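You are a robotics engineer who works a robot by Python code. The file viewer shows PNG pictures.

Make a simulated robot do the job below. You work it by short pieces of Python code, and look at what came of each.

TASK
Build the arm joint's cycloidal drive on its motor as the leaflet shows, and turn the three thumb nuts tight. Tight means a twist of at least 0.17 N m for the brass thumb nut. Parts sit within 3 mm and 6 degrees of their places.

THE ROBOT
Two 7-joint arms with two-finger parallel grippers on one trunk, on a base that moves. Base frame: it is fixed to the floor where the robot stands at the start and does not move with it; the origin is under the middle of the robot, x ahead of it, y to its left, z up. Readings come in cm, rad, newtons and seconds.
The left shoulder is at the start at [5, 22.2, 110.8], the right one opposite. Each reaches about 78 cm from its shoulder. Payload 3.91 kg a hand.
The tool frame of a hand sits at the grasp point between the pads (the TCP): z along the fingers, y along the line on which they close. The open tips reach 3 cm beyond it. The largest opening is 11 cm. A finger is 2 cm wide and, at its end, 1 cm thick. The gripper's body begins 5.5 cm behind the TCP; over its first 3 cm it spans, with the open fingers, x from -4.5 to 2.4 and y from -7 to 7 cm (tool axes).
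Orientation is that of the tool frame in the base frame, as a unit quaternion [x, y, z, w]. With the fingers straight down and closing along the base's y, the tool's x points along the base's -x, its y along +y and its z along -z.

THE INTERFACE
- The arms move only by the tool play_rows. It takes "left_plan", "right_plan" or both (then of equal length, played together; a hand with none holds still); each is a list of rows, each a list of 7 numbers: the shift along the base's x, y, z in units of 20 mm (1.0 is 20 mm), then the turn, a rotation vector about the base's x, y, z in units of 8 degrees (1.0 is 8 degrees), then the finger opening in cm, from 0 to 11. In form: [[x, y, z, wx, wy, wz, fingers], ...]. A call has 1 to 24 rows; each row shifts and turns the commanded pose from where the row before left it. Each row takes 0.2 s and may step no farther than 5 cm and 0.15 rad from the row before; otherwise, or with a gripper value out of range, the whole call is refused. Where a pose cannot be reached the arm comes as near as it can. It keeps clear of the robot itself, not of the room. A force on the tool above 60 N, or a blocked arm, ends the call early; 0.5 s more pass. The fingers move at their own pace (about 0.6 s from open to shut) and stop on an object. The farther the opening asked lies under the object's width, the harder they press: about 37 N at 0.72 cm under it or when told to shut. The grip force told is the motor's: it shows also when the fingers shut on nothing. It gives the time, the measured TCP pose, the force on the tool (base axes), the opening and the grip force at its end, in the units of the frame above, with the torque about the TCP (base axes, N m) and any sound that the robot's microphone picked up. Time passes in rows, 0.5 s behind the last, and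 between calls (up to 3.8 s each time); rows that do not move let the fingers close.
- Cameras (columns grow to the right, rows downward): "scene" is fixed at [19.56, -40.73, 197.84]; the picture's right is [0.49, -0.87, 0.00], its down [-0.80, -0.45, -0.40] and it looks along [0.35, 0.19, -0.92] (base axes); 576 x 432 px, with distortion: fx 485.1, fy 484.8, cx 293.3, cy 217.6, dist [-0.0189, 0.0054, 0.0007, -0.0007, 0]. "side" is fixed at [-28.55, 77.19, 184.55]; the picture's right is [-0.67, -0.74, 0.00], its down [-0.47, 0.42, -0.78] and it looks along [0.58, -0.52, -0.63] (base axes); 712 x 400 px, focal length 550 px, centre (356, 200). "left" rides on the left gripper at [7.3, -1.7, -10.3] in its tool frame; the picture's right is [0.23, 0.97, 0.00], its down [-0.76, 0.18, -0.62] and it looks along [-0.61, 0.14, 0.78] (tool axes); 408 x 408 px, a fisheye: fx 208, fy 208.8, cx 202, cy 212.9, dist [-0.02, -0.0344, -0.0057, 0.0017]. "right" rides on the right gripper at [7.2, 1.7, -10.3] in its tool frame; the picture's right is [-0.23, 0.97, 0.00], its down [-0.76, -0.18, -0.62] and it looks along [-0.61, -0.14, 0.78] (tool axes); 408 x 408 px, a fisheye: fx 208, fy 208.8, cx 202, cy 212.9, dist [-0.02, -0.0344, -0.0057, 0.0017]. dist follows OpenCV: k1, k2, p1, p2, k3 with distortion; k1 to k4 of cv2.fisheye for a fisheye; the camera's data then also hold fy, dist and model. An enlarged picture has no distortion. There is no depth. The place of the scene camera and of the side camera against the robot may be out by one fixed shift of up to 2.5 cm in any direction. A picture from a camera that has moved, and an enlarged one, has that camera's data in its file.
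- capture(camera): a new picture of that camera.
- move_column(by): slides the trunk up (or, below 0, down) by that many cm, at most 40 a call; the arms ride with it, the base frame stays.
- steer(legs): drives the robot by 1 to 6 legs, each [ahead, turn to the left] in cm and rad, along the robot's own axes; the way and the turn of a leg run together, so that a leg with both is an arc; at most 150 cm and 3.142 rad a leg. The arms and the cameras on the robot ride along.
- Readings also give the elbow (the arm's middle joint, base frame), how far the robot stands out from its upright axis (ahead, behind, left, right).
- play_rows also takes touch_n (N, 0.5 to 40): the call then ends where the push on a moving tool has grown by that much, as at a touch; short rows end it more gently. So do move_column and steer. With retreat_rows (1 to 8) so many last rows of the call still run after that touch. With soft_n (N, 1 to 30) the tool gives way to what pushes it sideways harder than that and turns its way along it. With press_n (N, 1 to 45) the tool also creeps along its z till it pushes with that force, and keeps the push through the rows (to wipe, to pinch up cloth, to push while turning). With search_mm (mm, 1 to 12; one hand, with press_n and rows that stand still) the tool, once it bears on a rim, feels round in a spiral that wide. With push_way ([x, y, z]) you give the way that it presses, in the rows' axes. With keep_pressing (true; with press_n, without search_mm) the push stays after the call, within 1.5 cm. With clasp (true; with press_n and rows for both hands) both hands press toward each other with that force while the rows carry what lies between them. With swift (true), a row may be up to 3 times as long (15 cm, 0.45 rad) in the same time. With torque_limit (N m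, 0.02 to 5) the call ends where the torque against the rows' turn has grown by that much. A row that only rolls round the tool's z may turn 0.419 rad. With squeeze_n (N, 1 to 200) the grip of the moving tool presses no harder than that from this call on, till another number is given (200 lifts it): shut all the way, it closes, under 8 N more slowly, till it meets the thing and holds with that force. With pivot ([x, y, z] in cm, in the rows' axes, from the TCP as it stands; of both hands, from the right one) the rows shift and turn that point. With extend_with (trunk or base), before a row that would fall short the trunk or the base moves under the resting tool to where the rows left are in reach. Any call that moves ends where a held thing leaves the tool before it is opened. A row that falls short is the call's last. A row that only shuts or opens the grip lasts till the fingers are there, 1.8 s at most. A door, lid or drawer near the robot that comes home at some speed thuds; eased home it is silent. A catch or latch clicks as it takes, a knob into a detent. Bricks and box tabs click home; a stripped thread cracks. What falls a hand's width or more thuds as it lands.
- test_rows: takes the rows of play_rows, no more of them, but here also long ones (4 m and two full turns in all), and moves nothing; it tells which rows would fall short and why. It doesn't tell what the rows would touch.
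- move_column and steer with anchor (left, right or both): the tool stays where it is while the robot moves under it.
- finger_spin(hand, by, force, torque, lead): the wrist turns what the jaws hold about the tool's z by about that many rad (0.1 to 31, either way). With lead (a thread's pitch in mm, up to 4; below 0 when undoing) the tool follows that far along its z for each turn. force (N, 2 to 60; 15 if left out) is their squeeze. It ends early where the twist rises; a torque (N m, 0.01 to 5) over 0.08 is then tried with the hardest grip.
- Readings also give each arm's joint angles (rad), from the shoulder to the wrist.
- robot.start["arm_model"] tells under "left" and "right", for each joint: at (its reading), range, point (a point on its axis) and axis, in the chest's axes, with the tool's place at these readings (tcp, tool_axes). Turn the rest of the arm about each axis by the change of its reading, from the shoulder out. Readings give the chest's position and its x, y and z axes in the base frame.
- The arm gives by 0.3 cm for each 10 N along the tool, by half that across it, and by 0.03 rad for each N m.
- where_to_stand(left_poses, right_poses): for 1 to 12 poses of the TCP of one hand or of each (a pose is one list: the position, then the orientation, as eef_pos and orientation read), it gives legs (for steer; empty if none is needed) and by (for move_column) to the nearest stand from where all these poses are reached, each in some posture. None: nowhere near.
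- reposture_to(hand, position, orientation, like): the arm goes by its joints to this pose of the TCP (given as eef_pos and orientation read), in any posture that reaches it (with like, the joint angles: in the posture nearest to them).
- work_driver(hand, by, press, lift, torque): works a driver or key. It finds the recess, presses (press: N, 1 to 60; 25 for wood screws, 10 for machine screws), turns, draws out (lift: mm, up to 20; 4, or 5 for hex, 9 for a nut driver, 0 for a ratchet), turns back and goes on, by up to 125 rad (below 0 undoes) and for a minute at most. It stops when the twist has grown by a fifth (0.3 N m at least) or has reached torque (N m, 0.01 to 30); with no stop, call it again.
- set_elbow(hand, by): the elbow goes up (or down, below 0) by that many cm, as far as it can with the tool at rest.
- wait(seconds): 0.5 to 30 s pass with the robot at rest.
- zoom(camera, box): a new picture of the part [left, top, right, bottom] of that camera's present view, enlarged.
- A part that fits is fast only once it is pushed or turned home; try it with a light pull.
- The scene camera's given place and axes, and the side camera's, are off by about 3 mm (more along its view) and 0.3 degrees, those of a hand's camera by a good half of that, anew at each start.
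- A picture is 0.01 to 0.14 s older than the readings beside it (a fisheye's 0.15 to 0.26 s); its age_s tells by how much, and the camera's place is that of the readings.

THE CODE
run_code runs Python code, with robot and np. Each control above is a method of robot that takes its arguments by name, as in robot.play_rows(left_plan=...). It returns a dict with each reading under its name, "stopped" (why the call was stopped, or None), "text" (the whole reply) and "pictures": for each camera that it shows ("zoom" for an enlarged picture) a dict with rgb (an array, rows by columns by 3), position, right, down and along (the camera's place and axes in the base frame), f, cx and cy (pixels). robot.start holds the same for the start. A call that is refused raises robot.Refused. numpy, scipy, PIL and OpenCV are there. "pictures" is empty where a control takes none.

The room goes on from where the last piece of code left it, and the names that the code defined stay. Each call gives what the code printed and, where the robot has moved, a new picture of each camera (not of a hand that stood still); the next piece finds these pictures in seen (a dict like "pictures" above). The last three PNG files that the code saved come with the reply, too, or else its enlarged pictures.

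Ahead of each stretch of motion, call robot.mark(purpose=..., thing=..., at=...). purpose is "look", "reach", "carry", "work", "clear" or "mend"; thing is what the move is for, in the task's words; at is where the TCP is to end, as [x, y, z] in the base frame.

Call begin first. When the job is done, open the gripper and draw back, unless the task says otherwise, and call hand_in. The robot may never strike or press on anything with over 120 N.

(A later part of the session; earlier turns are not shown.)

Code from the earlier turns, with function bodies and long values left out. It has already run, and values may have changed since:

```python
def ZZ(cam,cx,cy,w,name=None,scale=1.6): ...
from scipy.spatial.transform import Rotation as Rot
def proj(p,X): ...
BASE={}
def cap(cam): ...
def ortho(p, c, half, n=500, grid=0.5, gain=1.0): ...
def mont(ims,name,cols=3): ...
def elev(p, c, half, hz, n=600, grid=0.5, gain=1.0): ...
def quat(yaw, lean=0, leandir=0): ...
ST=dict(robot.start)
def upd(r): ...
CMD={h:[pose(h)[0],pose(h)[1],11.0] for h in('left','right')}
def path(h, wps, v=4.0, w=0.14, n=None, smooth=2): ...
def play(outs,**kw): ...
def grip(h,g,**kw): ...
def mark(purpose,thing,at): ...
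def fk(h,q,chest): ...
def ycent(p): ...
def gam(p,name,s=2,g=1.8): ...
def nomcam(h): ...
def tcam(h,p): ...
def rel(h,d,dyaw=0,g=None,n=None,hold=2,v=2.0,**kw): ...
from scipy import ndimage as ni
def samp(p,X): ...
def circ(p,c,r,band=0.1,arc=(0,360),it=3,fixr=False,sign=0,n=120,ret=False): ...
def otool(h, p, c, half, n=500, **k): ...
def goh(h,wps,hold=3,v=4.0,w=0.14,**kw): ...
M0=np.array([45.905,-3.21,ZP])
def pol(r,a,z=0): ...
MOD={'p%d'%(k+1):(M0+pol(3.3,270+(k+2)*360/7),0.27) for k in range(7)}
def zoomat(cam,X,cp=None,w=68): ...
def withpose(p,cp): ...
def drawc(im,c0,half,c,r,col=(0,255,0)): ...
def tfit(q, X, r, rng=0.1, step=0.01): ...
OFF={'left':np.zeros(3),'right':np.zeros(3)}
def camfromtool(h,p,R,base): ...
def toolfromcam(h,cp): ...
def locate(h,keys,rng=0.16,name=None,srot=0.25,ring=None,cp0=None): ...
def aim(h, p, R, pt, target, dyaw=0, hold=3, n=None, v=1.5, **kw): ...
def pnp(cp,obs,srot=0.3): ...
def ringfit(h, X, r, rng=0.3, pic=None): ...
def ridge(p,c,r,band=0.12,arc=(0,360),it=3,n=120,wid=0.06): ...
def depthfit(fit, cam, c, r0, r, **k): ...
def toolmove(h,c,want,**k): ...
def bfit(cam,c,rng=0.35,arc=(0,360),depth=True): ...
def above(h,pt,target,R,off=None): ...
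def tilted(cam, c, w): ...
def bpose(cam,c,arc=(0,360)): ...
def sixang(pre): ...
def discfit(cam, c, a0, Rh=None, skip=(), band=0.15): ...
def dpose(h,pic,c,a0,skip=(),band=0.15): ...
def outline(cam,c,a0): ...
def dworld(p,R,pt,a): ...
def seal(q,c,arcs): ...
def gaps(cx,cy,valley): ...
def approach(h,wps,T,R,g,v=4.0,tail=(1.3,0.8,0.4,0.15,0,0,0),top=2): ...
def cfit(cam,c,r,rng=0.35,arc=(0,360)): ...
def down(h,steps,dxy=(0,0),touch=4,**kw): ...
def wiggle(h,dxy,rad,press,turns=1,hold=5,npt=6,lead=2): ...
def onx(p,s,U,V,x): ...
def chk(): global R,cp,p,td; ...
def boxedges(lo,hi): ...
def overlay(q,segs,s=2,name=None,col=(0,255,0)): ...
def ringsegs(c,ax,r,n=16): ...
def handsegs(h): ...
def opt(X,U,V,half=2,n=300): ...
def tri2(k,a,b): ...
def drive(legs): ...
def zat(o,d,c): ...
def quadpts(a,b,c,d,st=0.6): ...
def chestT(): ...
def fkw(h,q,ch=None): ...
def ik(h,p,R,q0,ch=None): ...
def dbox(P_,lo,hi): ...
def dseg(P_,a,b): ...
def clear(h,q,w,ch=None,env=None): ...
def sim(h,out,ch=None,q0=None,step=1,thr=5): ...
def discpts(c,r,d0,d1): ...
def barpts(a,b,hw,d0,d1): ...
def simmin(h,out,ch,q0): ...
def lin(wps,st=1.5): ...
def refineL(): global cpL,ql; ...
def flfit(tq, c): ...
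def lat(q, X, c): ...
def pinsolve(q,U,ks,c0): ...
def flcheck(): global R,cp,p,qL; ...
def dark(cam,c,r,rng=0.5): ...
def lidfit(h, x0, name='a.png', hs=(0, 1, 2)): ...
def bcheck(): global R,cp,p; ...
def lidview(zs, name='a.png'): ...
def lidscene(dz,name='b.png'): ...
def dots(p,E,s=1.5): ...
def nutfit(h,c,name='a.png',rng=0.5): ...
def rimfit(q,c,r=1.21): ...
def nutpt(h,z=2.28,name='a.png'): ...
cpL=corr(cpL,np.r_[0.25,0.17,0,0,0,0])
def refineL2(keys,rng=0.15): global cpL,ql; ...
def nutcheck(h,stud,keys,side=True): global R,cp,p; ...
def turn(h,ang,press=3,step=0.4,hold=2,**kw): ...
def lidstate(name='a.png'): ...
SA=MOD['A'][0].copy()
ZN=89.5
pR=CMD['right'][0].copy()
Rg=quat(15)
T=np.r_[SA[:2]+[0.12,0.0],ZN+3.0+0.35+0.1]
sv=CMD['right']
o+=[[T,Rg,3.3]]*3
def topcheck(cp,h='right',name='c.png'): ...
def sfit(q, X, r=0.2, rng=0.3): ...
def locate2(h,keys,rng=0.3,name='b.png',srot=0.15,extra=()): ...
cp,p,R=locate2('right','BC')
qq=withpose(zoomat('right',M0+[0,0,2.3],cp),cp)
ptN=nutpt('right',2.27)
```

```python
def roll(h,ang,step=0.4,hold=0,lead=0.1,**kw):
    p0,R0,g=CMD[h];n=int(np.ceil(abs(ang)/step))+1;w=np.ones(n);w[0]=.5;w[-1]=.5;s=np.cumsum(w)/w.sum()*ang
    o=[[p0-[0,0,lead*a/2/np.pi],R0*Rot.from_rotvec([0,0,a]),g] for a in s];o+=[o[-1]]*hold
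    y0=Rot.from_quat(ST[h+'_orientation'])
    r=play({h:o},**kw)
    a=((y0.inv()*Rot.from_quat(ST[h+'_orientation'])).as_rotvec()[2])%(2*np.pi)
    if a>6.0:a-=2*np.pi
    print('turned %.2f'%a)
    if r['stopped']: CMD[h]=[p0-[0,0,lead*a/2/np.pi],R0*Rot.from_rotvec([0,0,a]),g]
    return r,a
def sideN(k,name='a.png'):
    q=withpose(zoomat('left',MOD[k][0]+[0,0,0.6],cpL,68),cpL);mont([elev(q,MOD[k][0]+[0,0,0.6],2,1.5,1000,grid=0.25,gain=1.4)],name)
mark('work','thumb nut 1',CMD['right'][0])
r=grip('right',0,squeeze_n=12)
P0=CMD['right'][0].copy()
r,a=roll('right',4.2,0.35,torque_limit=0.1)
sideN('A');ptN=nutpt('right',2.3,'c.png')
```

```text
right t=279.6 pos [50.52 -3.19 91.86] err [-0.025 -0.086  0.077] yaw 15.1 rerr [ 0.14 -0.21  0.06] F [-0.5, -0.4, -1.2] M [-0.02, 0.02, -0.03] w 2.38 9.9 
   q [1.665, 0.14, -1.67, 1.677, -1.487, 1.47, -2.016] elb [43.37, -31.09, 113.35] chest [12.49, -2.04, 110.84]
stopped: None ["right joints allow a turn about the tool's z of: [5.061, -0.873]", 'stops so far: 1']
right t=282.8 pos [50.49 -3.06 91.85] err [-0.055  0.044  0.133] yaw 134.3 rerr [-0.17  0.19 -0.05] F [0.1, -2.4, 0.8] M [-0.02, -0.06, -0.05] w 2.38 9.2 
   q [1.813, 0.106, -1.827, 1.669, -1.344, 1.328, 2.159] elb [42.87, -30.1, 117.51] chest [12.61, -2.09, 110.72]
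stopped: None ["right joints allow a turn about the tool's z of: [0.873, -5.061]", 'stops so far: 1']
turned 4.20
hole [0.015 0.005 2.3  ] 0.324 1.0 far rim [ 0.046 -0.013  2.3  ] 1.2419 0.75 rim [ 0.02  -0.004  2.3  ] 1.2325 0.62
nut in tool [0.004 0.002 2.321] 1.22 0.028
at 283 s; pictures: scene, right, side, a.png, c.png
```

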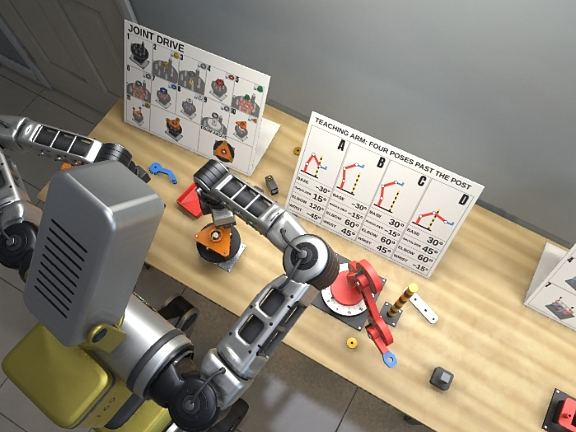

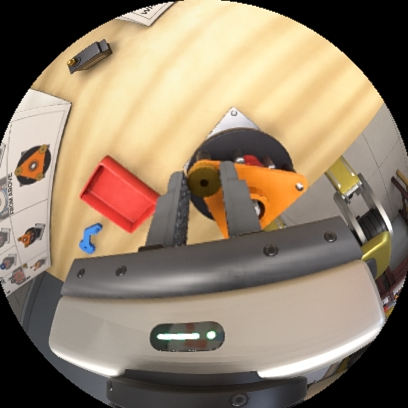

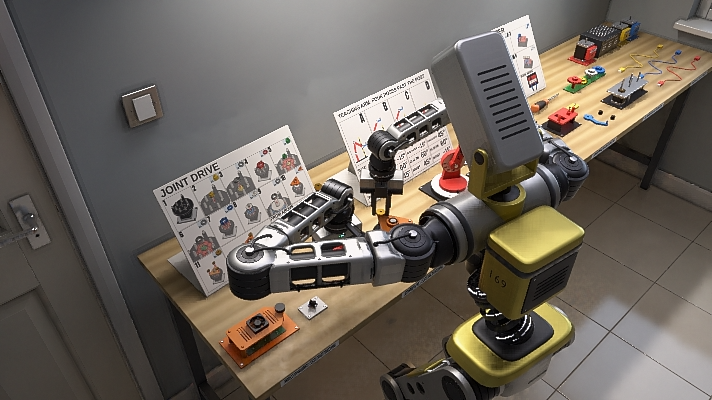

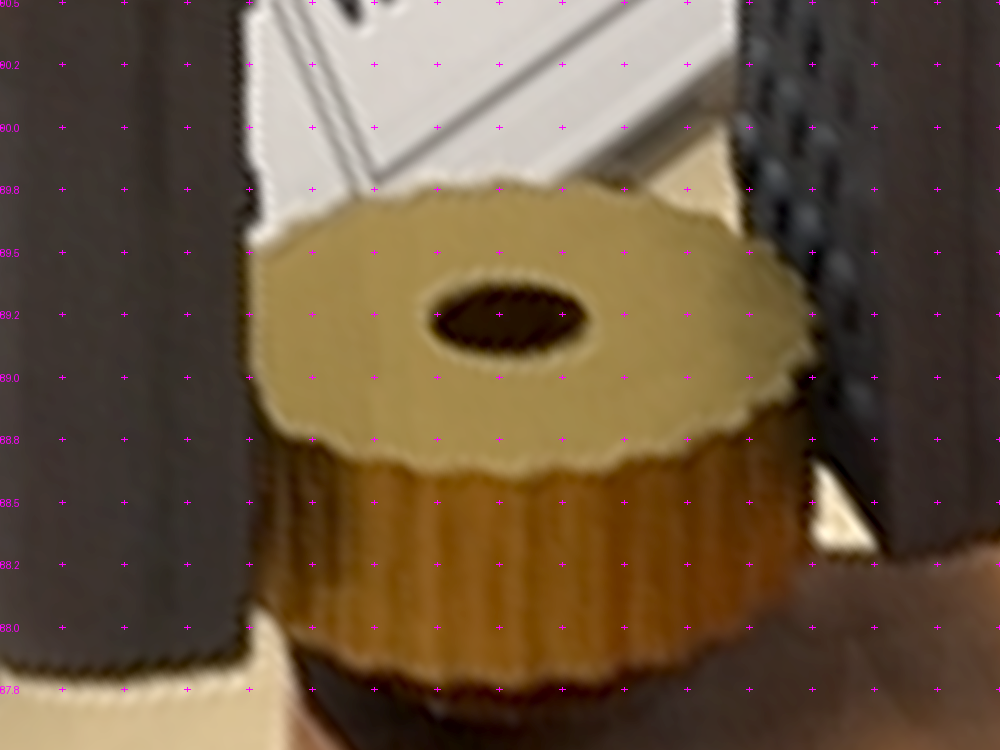

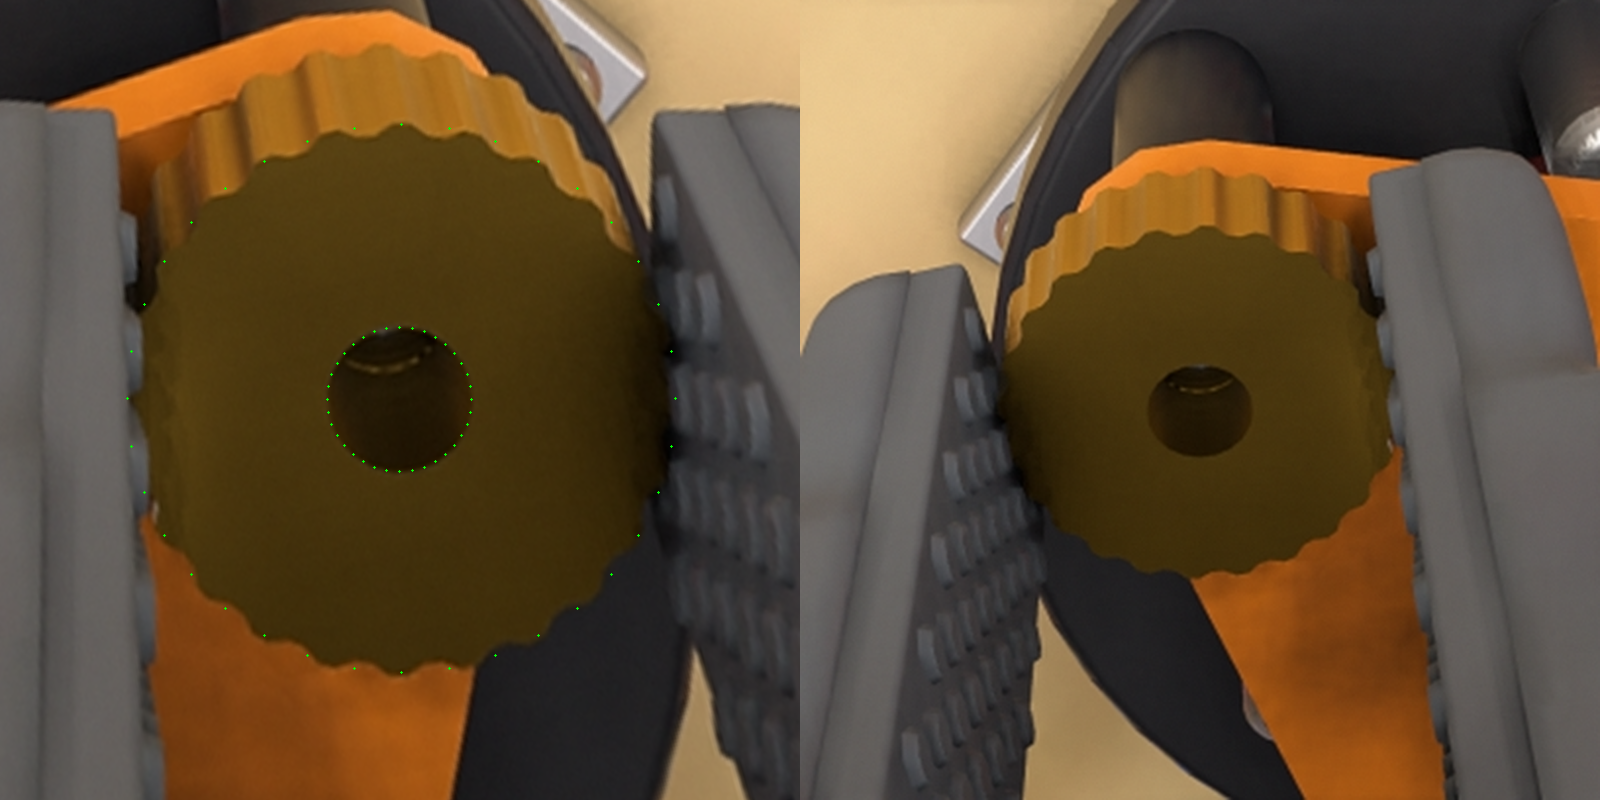

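```python
def rewind(h,ang,g=3.2,rise=0.9):
    p0,R0,_=CMD[h];o=[[p0.copy(),R0,g]]
    head=[0.03,0.15];tail=[0.25,0.08,0,0,0];mid=ang-sum(head)-sum(tail);n=int(np.ceil(mid/0.41))
    A=np.cumsum(head+[mid/n]*n+tail);Zs=[0.55*rise,0.92*rise]+[rise]*n+[0.8*rise,0.4*rise,0.1*rise,0,0]
    o+=[[p0+[0,0,z],R0*Rot.from_rotvec([0,0,-a]),g] for a,z in zip(A,Zs)]
    return play({h:o})
mark('work','thumb nut 1',CMD['right'][0])
r=rewind('right',4.2)
ptN=nutpt('right',2.3,'c.png')
```

```text
right t=286.8 pos [50.63 -3.1  91.66] err [ 0.085  0.004 -0.057] yaw 15.2 rerr [ 0.16 -0.33  0.17] F [1.4, 0.3, 0.2] M [-0.01, 0.0, 0.0] w 3.2 0.1 
   q [1.651, 0.138, -1.655, 1.677, -1.506, 1.487, -2.012] elb [43.41, -30.85, 112.81] chest [12.46, -2.11, 110.64]
stopped: None ["right joints allow a turn about the tool's z of: [5.061, -0.873]", 'stops so far: 1']
hole [ 0.021 -0.055  2.3  ] 0.3248 1.0 far rim [ 0.045 -0.05   2.3  ] 1.2416 0.84 rim [ 0.026 -0.057  2.3  ] 1.2371 0.78
nut in tool [ 0.044 -0.051  2.261] 1.2258 0.0278
at 287 s; pictures: scene, right, side, c.png
```

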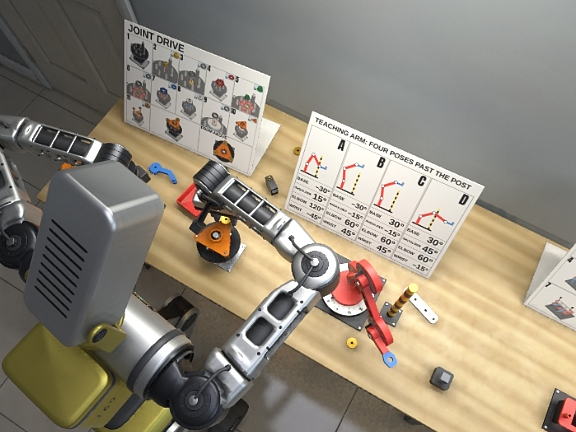

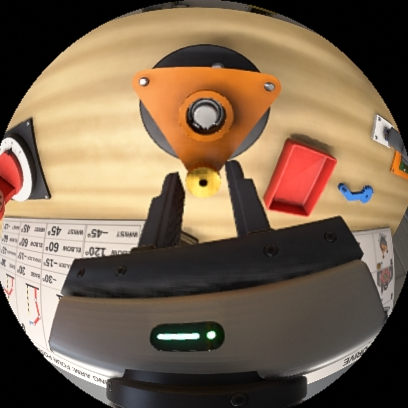

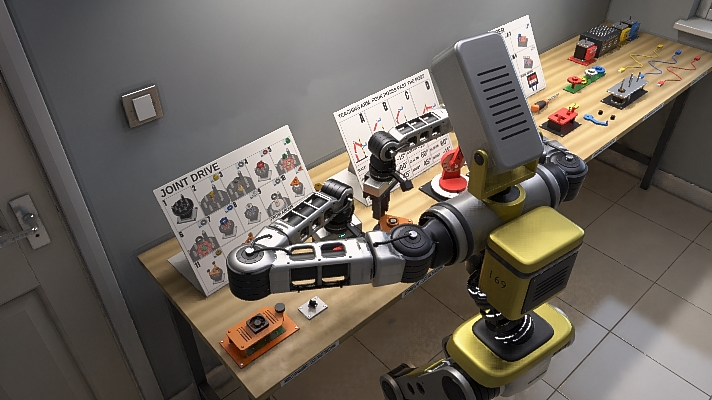

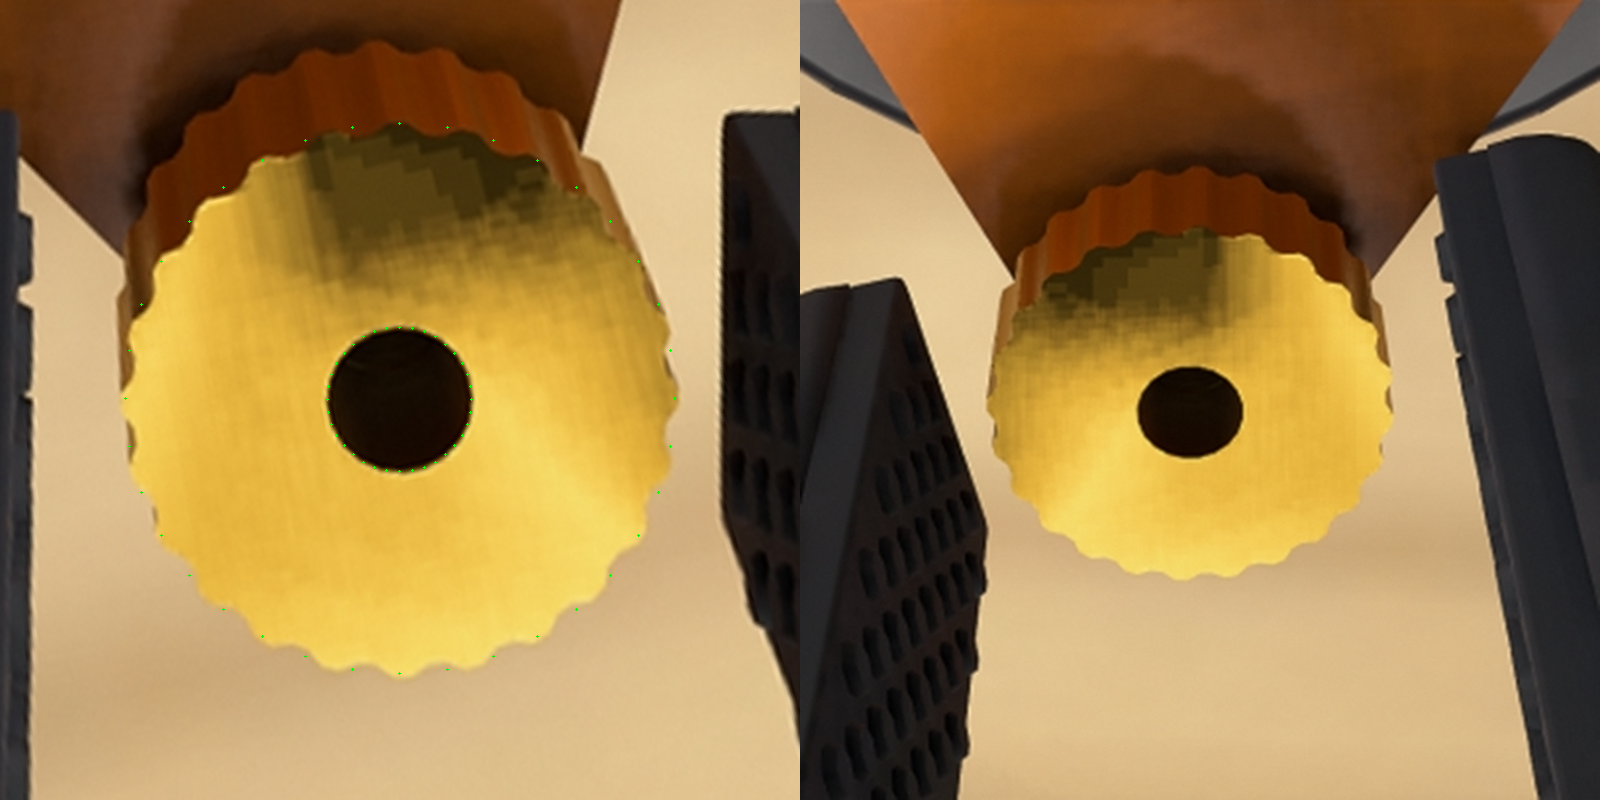

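```python
r=grip('right',0,squeeze_n=12)
r,a=roll('right',4.2,0.25,torque_limit=0.1)
sideN('A');ptN=nutpt('right',2.3,'c.png')
```

```text
right t=287.8 pos [50.64 -3.14 91.65] err [ 0.095 -0.036 -0.067] yaw 15.2 rerr [ 0.04 -0.34  0.17] F [0.1, -0.2, -0.4] M [0.03, 0.01, -0.02] w 2.41 9.6 
   q [1.651, 0.138, -1.656, 1.679, -1.506, 1.489, -2.012] elb [43.44, -31.08, 112.64] chest [12.46, -2.11, 110.64]
stopped: None ["right joints allow a turn about the tool's z of: [5.061, -0.873]", 'stops so far: 1']
right t=292.2 pos [50.67 -3.13 91.7 ] err [ 0.125 -0.026  0.05 ] yaw 172.8 rerr [-0.17  0.2  38.42] F [-0.1, -0.9, -0.4] M [-0.11, -0.04, -0.04] w 2.39 10.4 
   q [1.759, 0.117, -1.772, 1.667, -1.396, 1.384, 1.499] elb [43.38, -30.32, 115.8] chest [12.47, -2.11, 110.67]
stopped: stopped in row 16 (right hand): the torque grew by the amount asked; the commanded pose is now the measured one ["right joints allow a turn about the tool's z of: [1.571, -4.363]", 'stops so far: 1', 'stopped in row 16 (right hand): the torque grew by the amount asked; the commanded pose is now the measured one']
turned 3.53
hole [-0.038 -0.     2.3  ] 0.3257 0.96 far rim [0.001 0.003 2.3  ] 1.2606 0.74 rim [-0.033 -0.024  2.3  ] 1.2279 0.62
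nut in tool [-0.012  0.005  2.255] 1.2264 0.0278
at 292 s; pictures: scene, right, side, a.png, c.png
```

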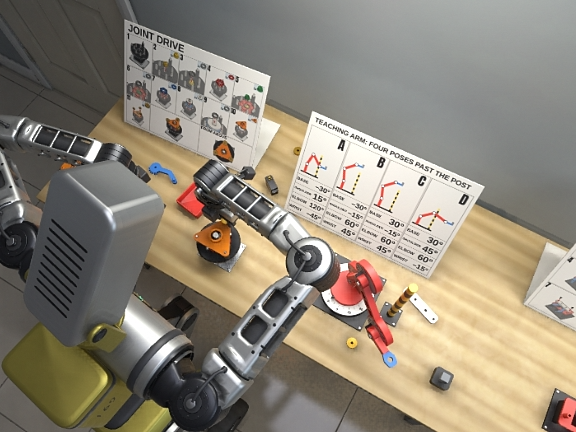

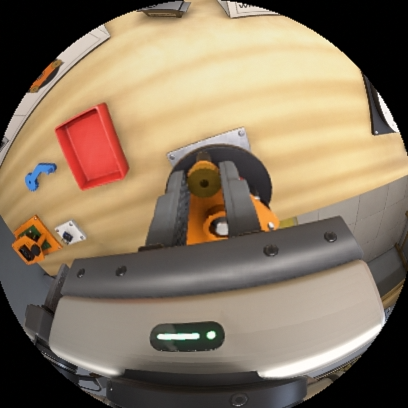

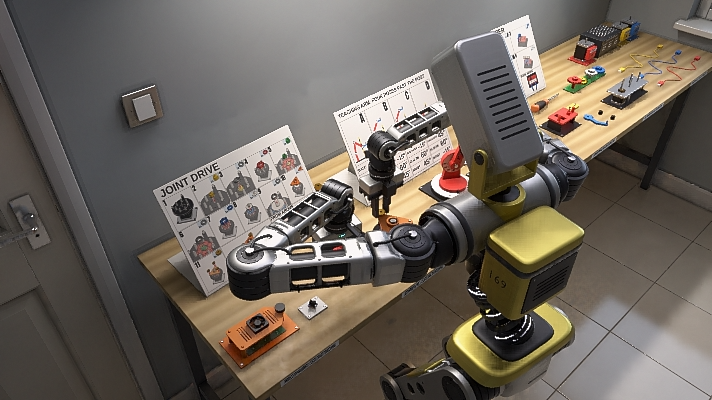

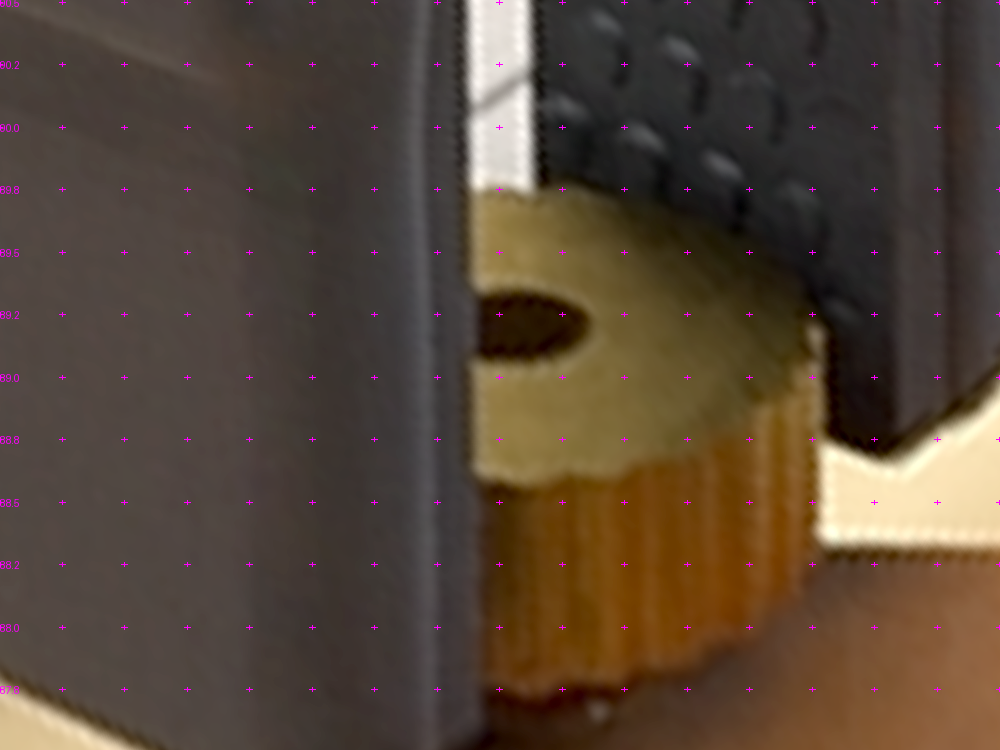

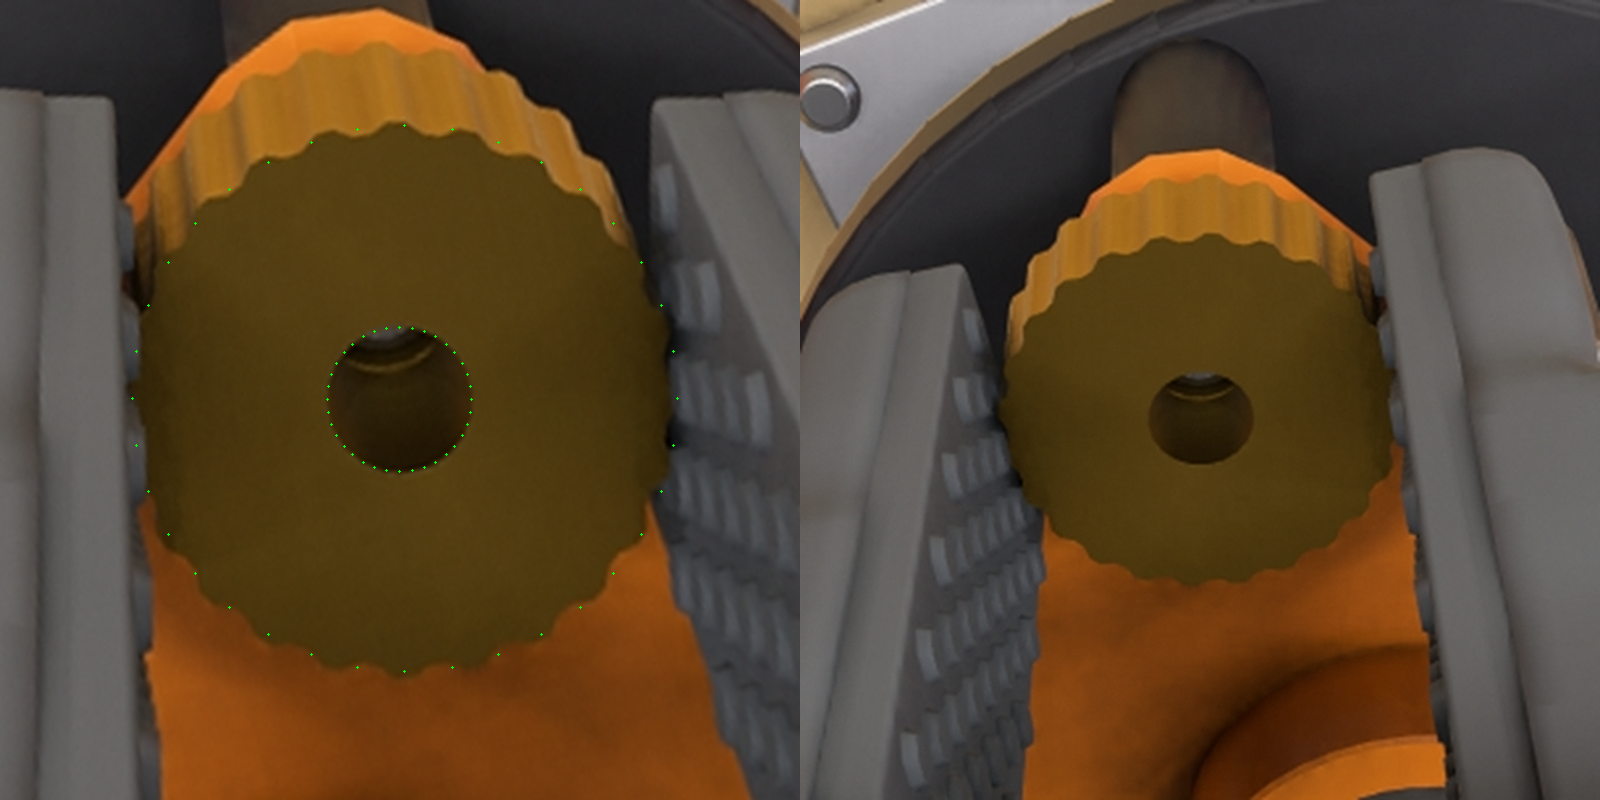

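```python
def tq(h,n=6):
    M=[np.array(upd(robot.wait(seconds=0.5))[h+'_moment']) for i in range(n)];print('mean moment',np.mean(M,0),np.std(M,0));return np.mean(M,0)
def phase(h,z=2.27):
    cap(h);base=tcam(h,BASE[h]);u,v=proj(base,np.array([0,0,z]))[0];q=tcam(h,ZZ(h,u,v,68));c=dark(q,[0,0,z],0.32,0.2)[0]
    a=np.radians(np.arange(0,360,1.));e=np.c_[np.cos(a),np.sin(a),0*a];t=1.22+np.linspace(-.08,.08,81);I=samp(q,c+e[:,None,:]*t[None,:,None])
    rr=t[np.linalg.norm(ni.gaussian_filter1d(I,5,axis=1,order=1),axis=2).argmax(1)];rr=rr-ni.gaussian_filter1d(rr,10,mode='wrap');w=np.abs(np.cos(a))>0.5
    ph=np.degrees(np.angle((rr*np.exp(24j*a))[w].sum()))/24;print('knurl phase %.2f deg'%ph);return ph
ph0=phase('right')
r=grip('right',0,squeeze_n=32)
r,a=roll('right',0.75,0.05,torque_limit=0.24);print(r['text'].split('\n')[-1])
ph1=phase('right');sideN('A')
```

```text
knurl phase 0.87 deg
right t=292.6 pos [50.67 -3.13 91.7 ] err [ 0.125 -0.026  0.04 ] yaw 172.8 rerr [-0.22  0.13  0.18] F [-0.1, -1.0, -0.5] M [-0.02, -0.01, 0.06] w 2.34 29.1 
   q [1.759, 0.117, -1.772, 1.667, -1.398, 1.384, 1.499] elb [43.38, -30.32, 115.8] chest [12.46, -2.11, 110.67]
stopped: None ["right joints allow a turn about the tool's z of: [1.571, -4.363]", 'stops so far: 1']
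right t=296.1 pos [50.66 -3.15 91.69] err [ 0.115 -0.046  0.042] yaw 130.2 rerr [-0.01  0.26  0.57] F [2.8, 0.8, 0.3] M [0.0, -0.02, 0.19] w 2.34 29.1 
   q [1.791, 0.115, -1.805, 1.67, -1.367, 1.349, 2.232] elb [43.11, -30.27, 116.49] chest [12.5, -2.09, 110.67]
stopped: None ["right joints allow a turn about the tool's z of: [1.396, -5.236]", 'stops so far: 1']
turned 0.74
stops so far: 1
knurl phase 0.65 deg
at 296 s; pictures: scene, right, side, a.png
```

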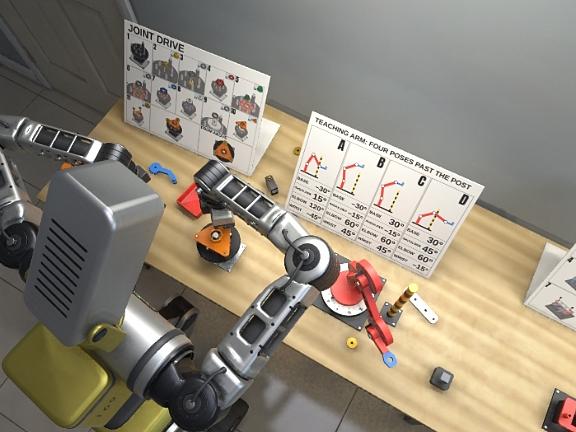

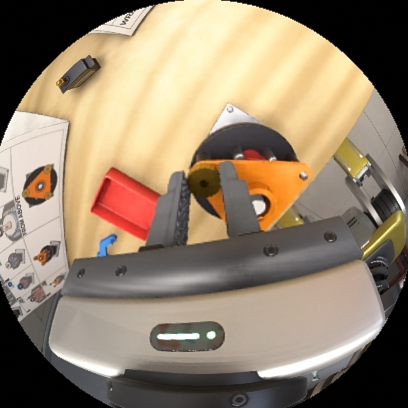

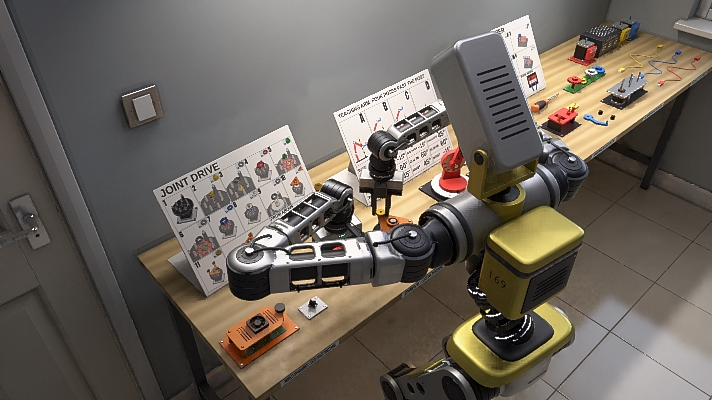

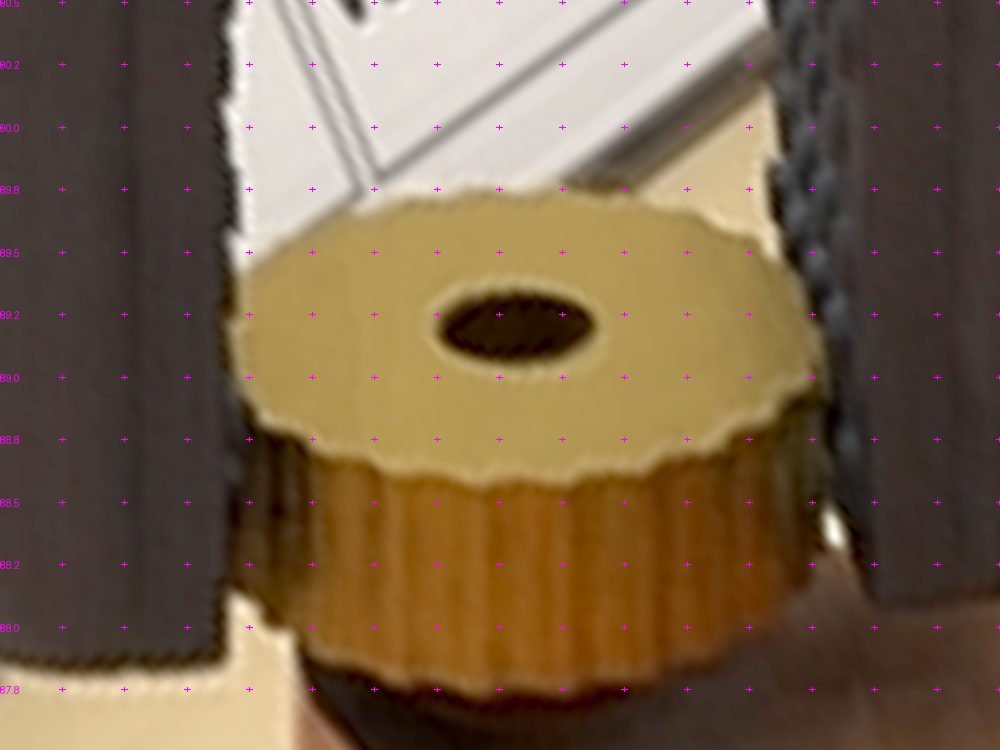

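```python
r,a=roll('right',0.45,0.06,torque_limit=0.15)
tq('right',3);ph1=phase('right')
```

```text
right t=298.2 pos [50.65 -3.14 91.7 ] err [ 0.105 -0.036  0.059] yaw 104.6 rerr [-0.13  0.39  0.79] F [0.5, 0.0, -0.4] M [0.0, -0.08, 0.13] w 2.34 28.5 
   q [1.812, 0.108, -1.827, 1.669, -1.342, 1.328, 2.674] elb [43.16, -29.95, 117.39] chest [12.48, -2.11, 110.67]
stopped: None ["right joints allow a turn about the tool's z of: [0.349, -5.585]", 'stops so far: 1']
turned 0.45
mean moment [ 0.037 -0.057  0.077] [0.012 0.017 0.054]
knurl phase -1.04 deg
at 300 s; pictures: scene, right, side, 905_zoom.png
```

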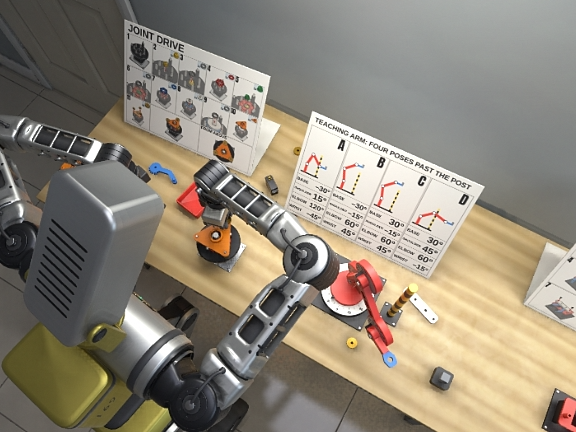

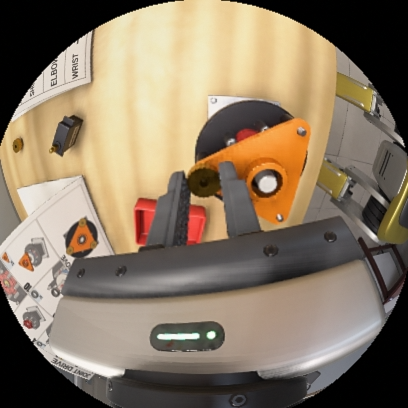

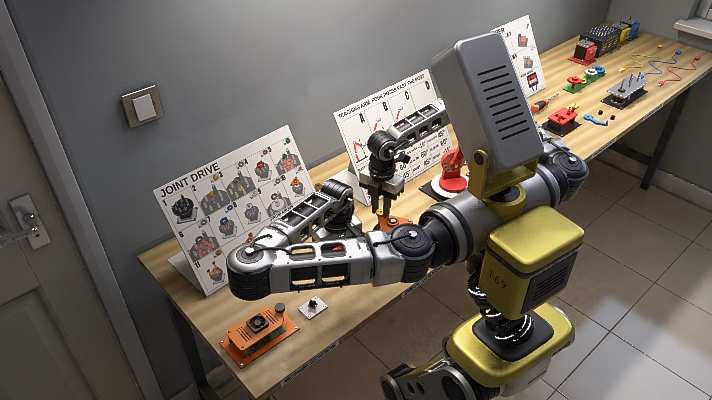

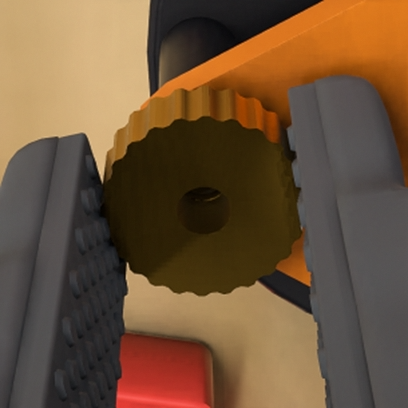

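```python
tq('right',1)
r,a=roll('right',0.28,0.035,torque_limit=0.23,squeeze_n=200)
ph1=phase('right');sideN('A')
```

```text
mean moment [ 0.   -0.01  0.02] [0. 0. 0.]
right t=303.9 pos [50.66 -3.13 91.69] err [ 0.115 -0.026  0.053] yaw 89.0 rerr [-0.24  0.41  1.22] F [-1.3, -3.0, 0.3] M [-0.07, -0.04, 0.23] w 2.36 36.6 
   q [1.826, 0.099, -1.843, 1.663, -1.326, 1.316, 2.943] elb [43.07, -30.12, 117.76] chest [12.46, -2.13, 110.67]
stopped: None ["right joints allow a turn about the tool's z of: [0.0, -5.934]", 'stops so far: 1']
turned 0.27
knurl phase -1.35 deg
at 304 s; pictures: scene, right, side, a.png
```

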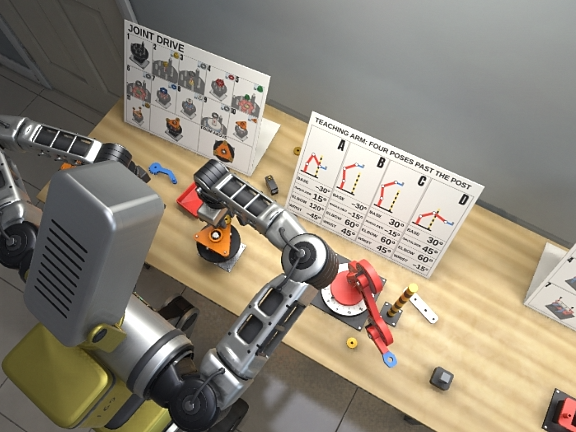

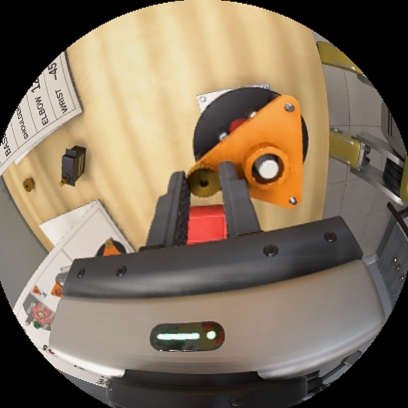

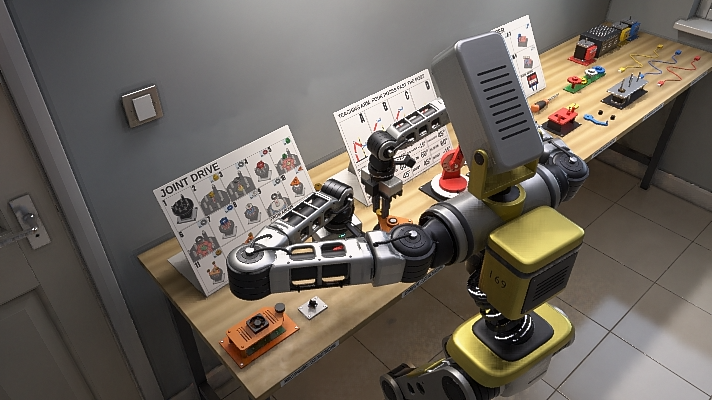

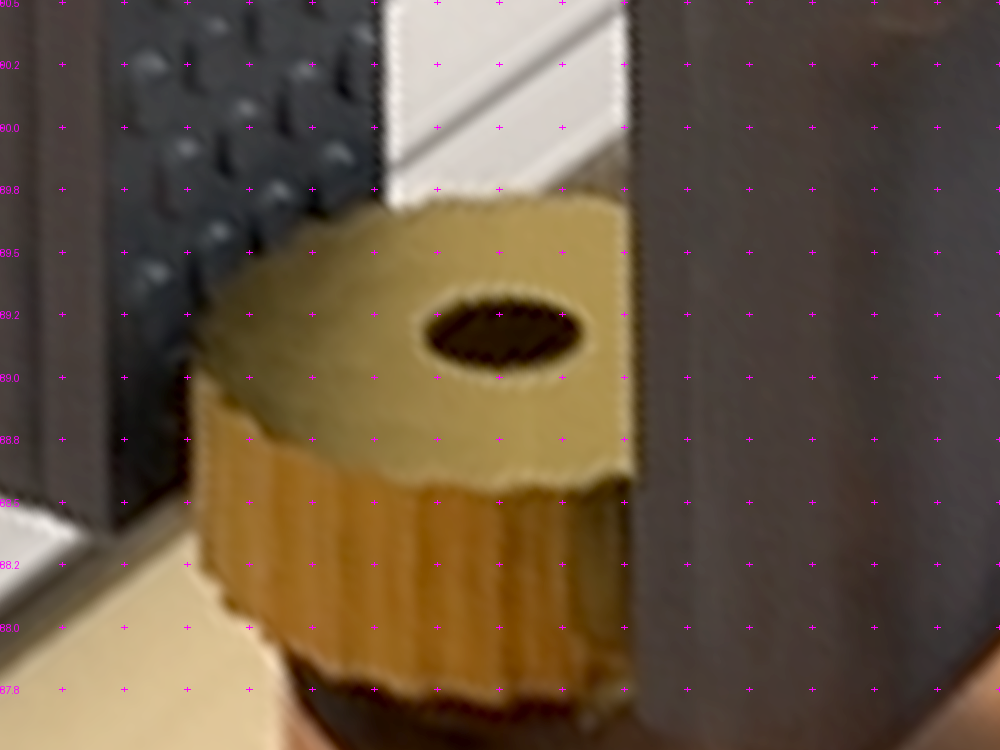

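```python
r=rewind('right',5.0,g=3.1)
ptN=nutpt('right',2.3,'c.png');ph=phase('right')
```

```text
right t=308.0 pos [50.53 -2.99 91.68] err [-0.015  0.114  0.043] yaw 14.7 rerr [0.55 0.18 0.42] F [0.1, -0.1, 0.7] M [-0.02, 0.01, 0.0] w 3.13 0.1 
   q [1.623, 0.138, -1.632, 1.67, -1.52, 1.504, -2.009] elb [43.47, -30.48, 112.46] chest [12.43, -2.0, 110.79]
stopped: None ["right joints allow a turn about the tool's z of: [5.061, -0.873]", 'stops so far: 1']
hole [ 0.064 -0.171  2.3  ] 0.3242 1.0 far rim [ 0.087 -0.168  2.3  ] 1.2398 0.78 rim [ 0.074 -0.176  2.3  ] 1.2298 0.78
nut in tool [ 0.074 -0.168  2.281] 1.2238 0.027
knurl phase -0.66 deg
at 308 s; pictures: scene, right, side, c.png
```

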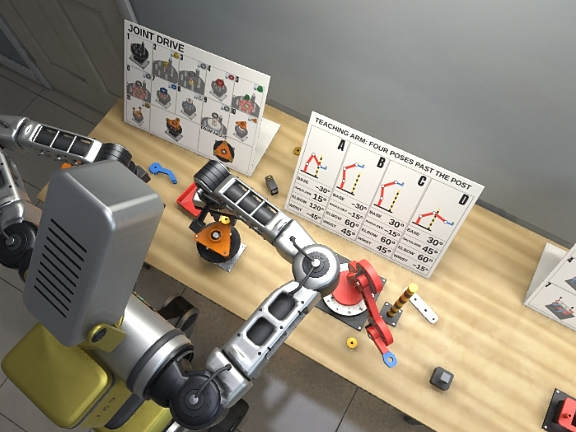

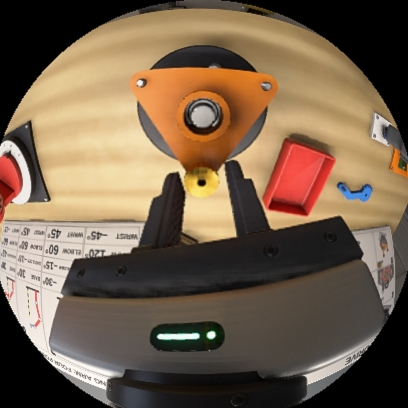

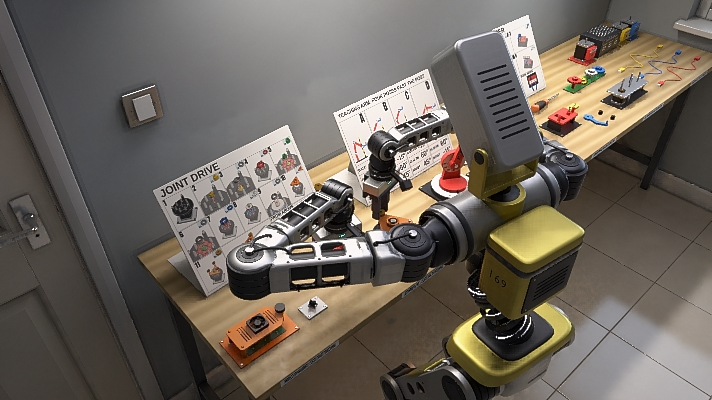

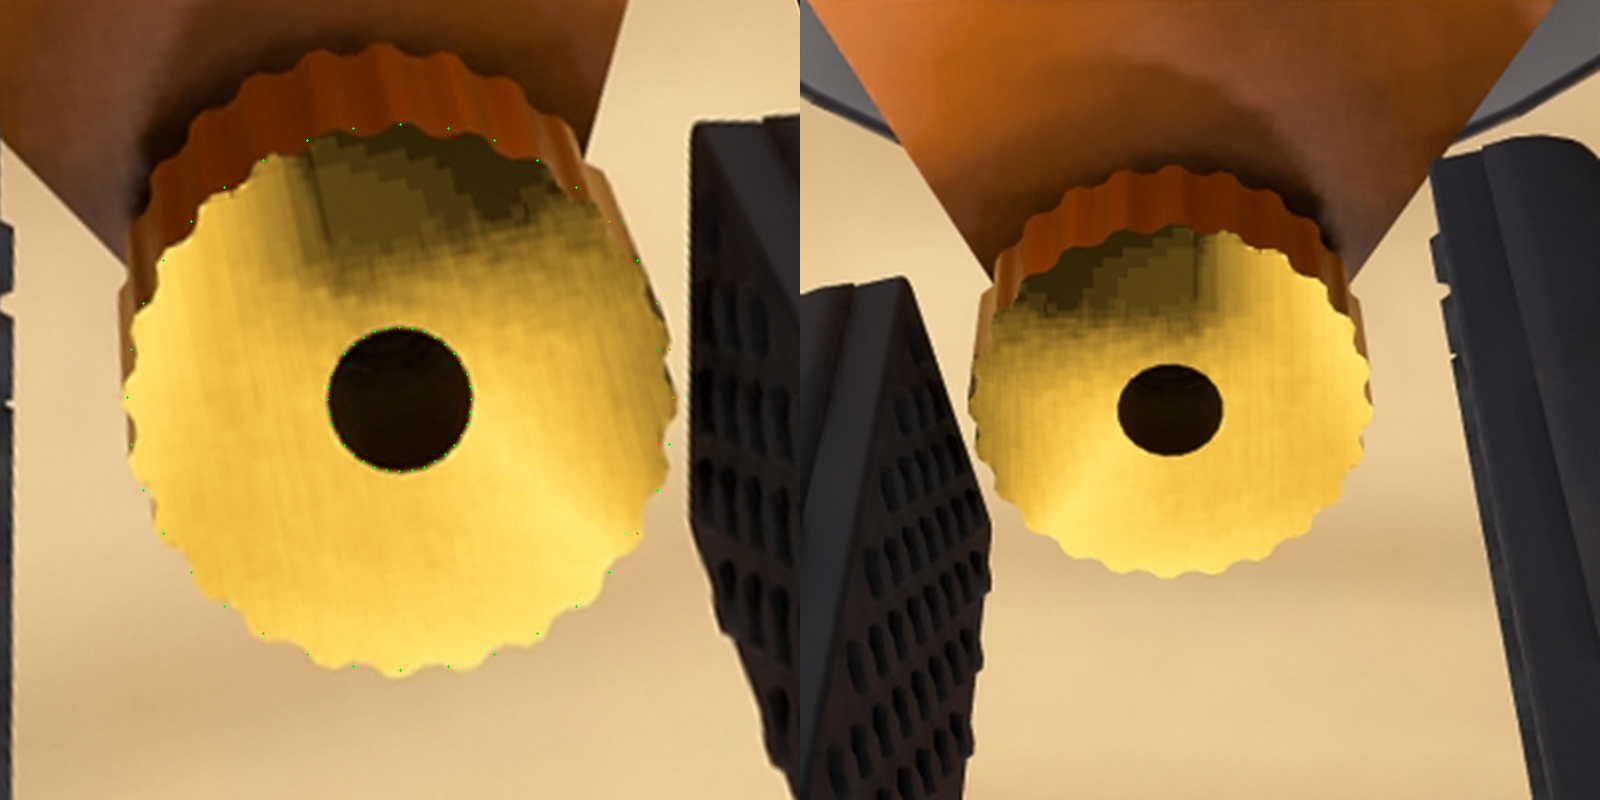

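```python
r=toolmove('right',[ptN[0],ptN[1],0],[0.01,0,0],n=1,hold=1)
r=grip('right',0,squeeze_n=200)
ph=phase('right')
r,a=roll('right',1.1,0.05,torque_limit=0.25)
ph=phase('right');sideN('A')
```

```text
right t=308.5 pos [50.42 -3.33 91.68] err [-0.105 -0.047  0.043] yaw 14.6 rerr [0.55 0.18 0.31] F [-0.3, 0.1, 0.9] M [-0.03, 0.01, 0.03] w 3.13 0.1 
   q [1.623, 0.148, -1.632, 1.682, -1.52, 1.503, -2.007] elb [43.22, -31.36, 112.16] chest [12.43, -2.01, 110.79]
stopped: None ["right joints allow a turn about the tool's z of: [5.061, -0.873]", 'stops so far: 1']
right t=309.1 pos [50.58 -3.25 91.67] err [0.055 0.033 0.033] yaw 14.5 rerr [0.68 0.09 0.2 ] F [-1.2, 2.1, 0.0] M [0.13, 0.01, 0.05] w 2.43 36.8 
   q [1.623, 0.148, -1.632, 1.682, -1.52, 1.501, -2.007] elb [43.22, -31.36, 112.16] chest [12.43, -1.98, 110.79]
stopped: None ["right joints allow a turn about the tool's z of: [5.061, -0.873]", 'stops so far: 1']
knurl phase -0.38 deg
right t=310.3 pos [50.57 -3.24 91.67] err [0.045 0.043 0.051] yaw 10.6 rerr [ 0.6  -0.14 59.3 ] F [0.6, 0.6, -0.3] M [-0.03, -0.03, -0.09] w 2.43 37.0 
   q [1.623, 0.147, -1.632, 1.682, -1.522, 1.503, -1.937] elb [43.39, -31.22, 112.56] chest [12.43, -1.99, 110.8]
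stopped: stopped in row 3 (right hand): the torque grew by the amount asked; the commanded pose is now the measured one ["right joints allow a turn about the tool's z of: [4.887, -1.047]", 'stops so far: 1', 'stopped in row 3 (right hand): the torque grew by the amount asked; the commanded pose is now the measured one']
turned 0.07
knurl phase -0.96 deg
at 310 s; pictures: scene, right, side, a.png
```

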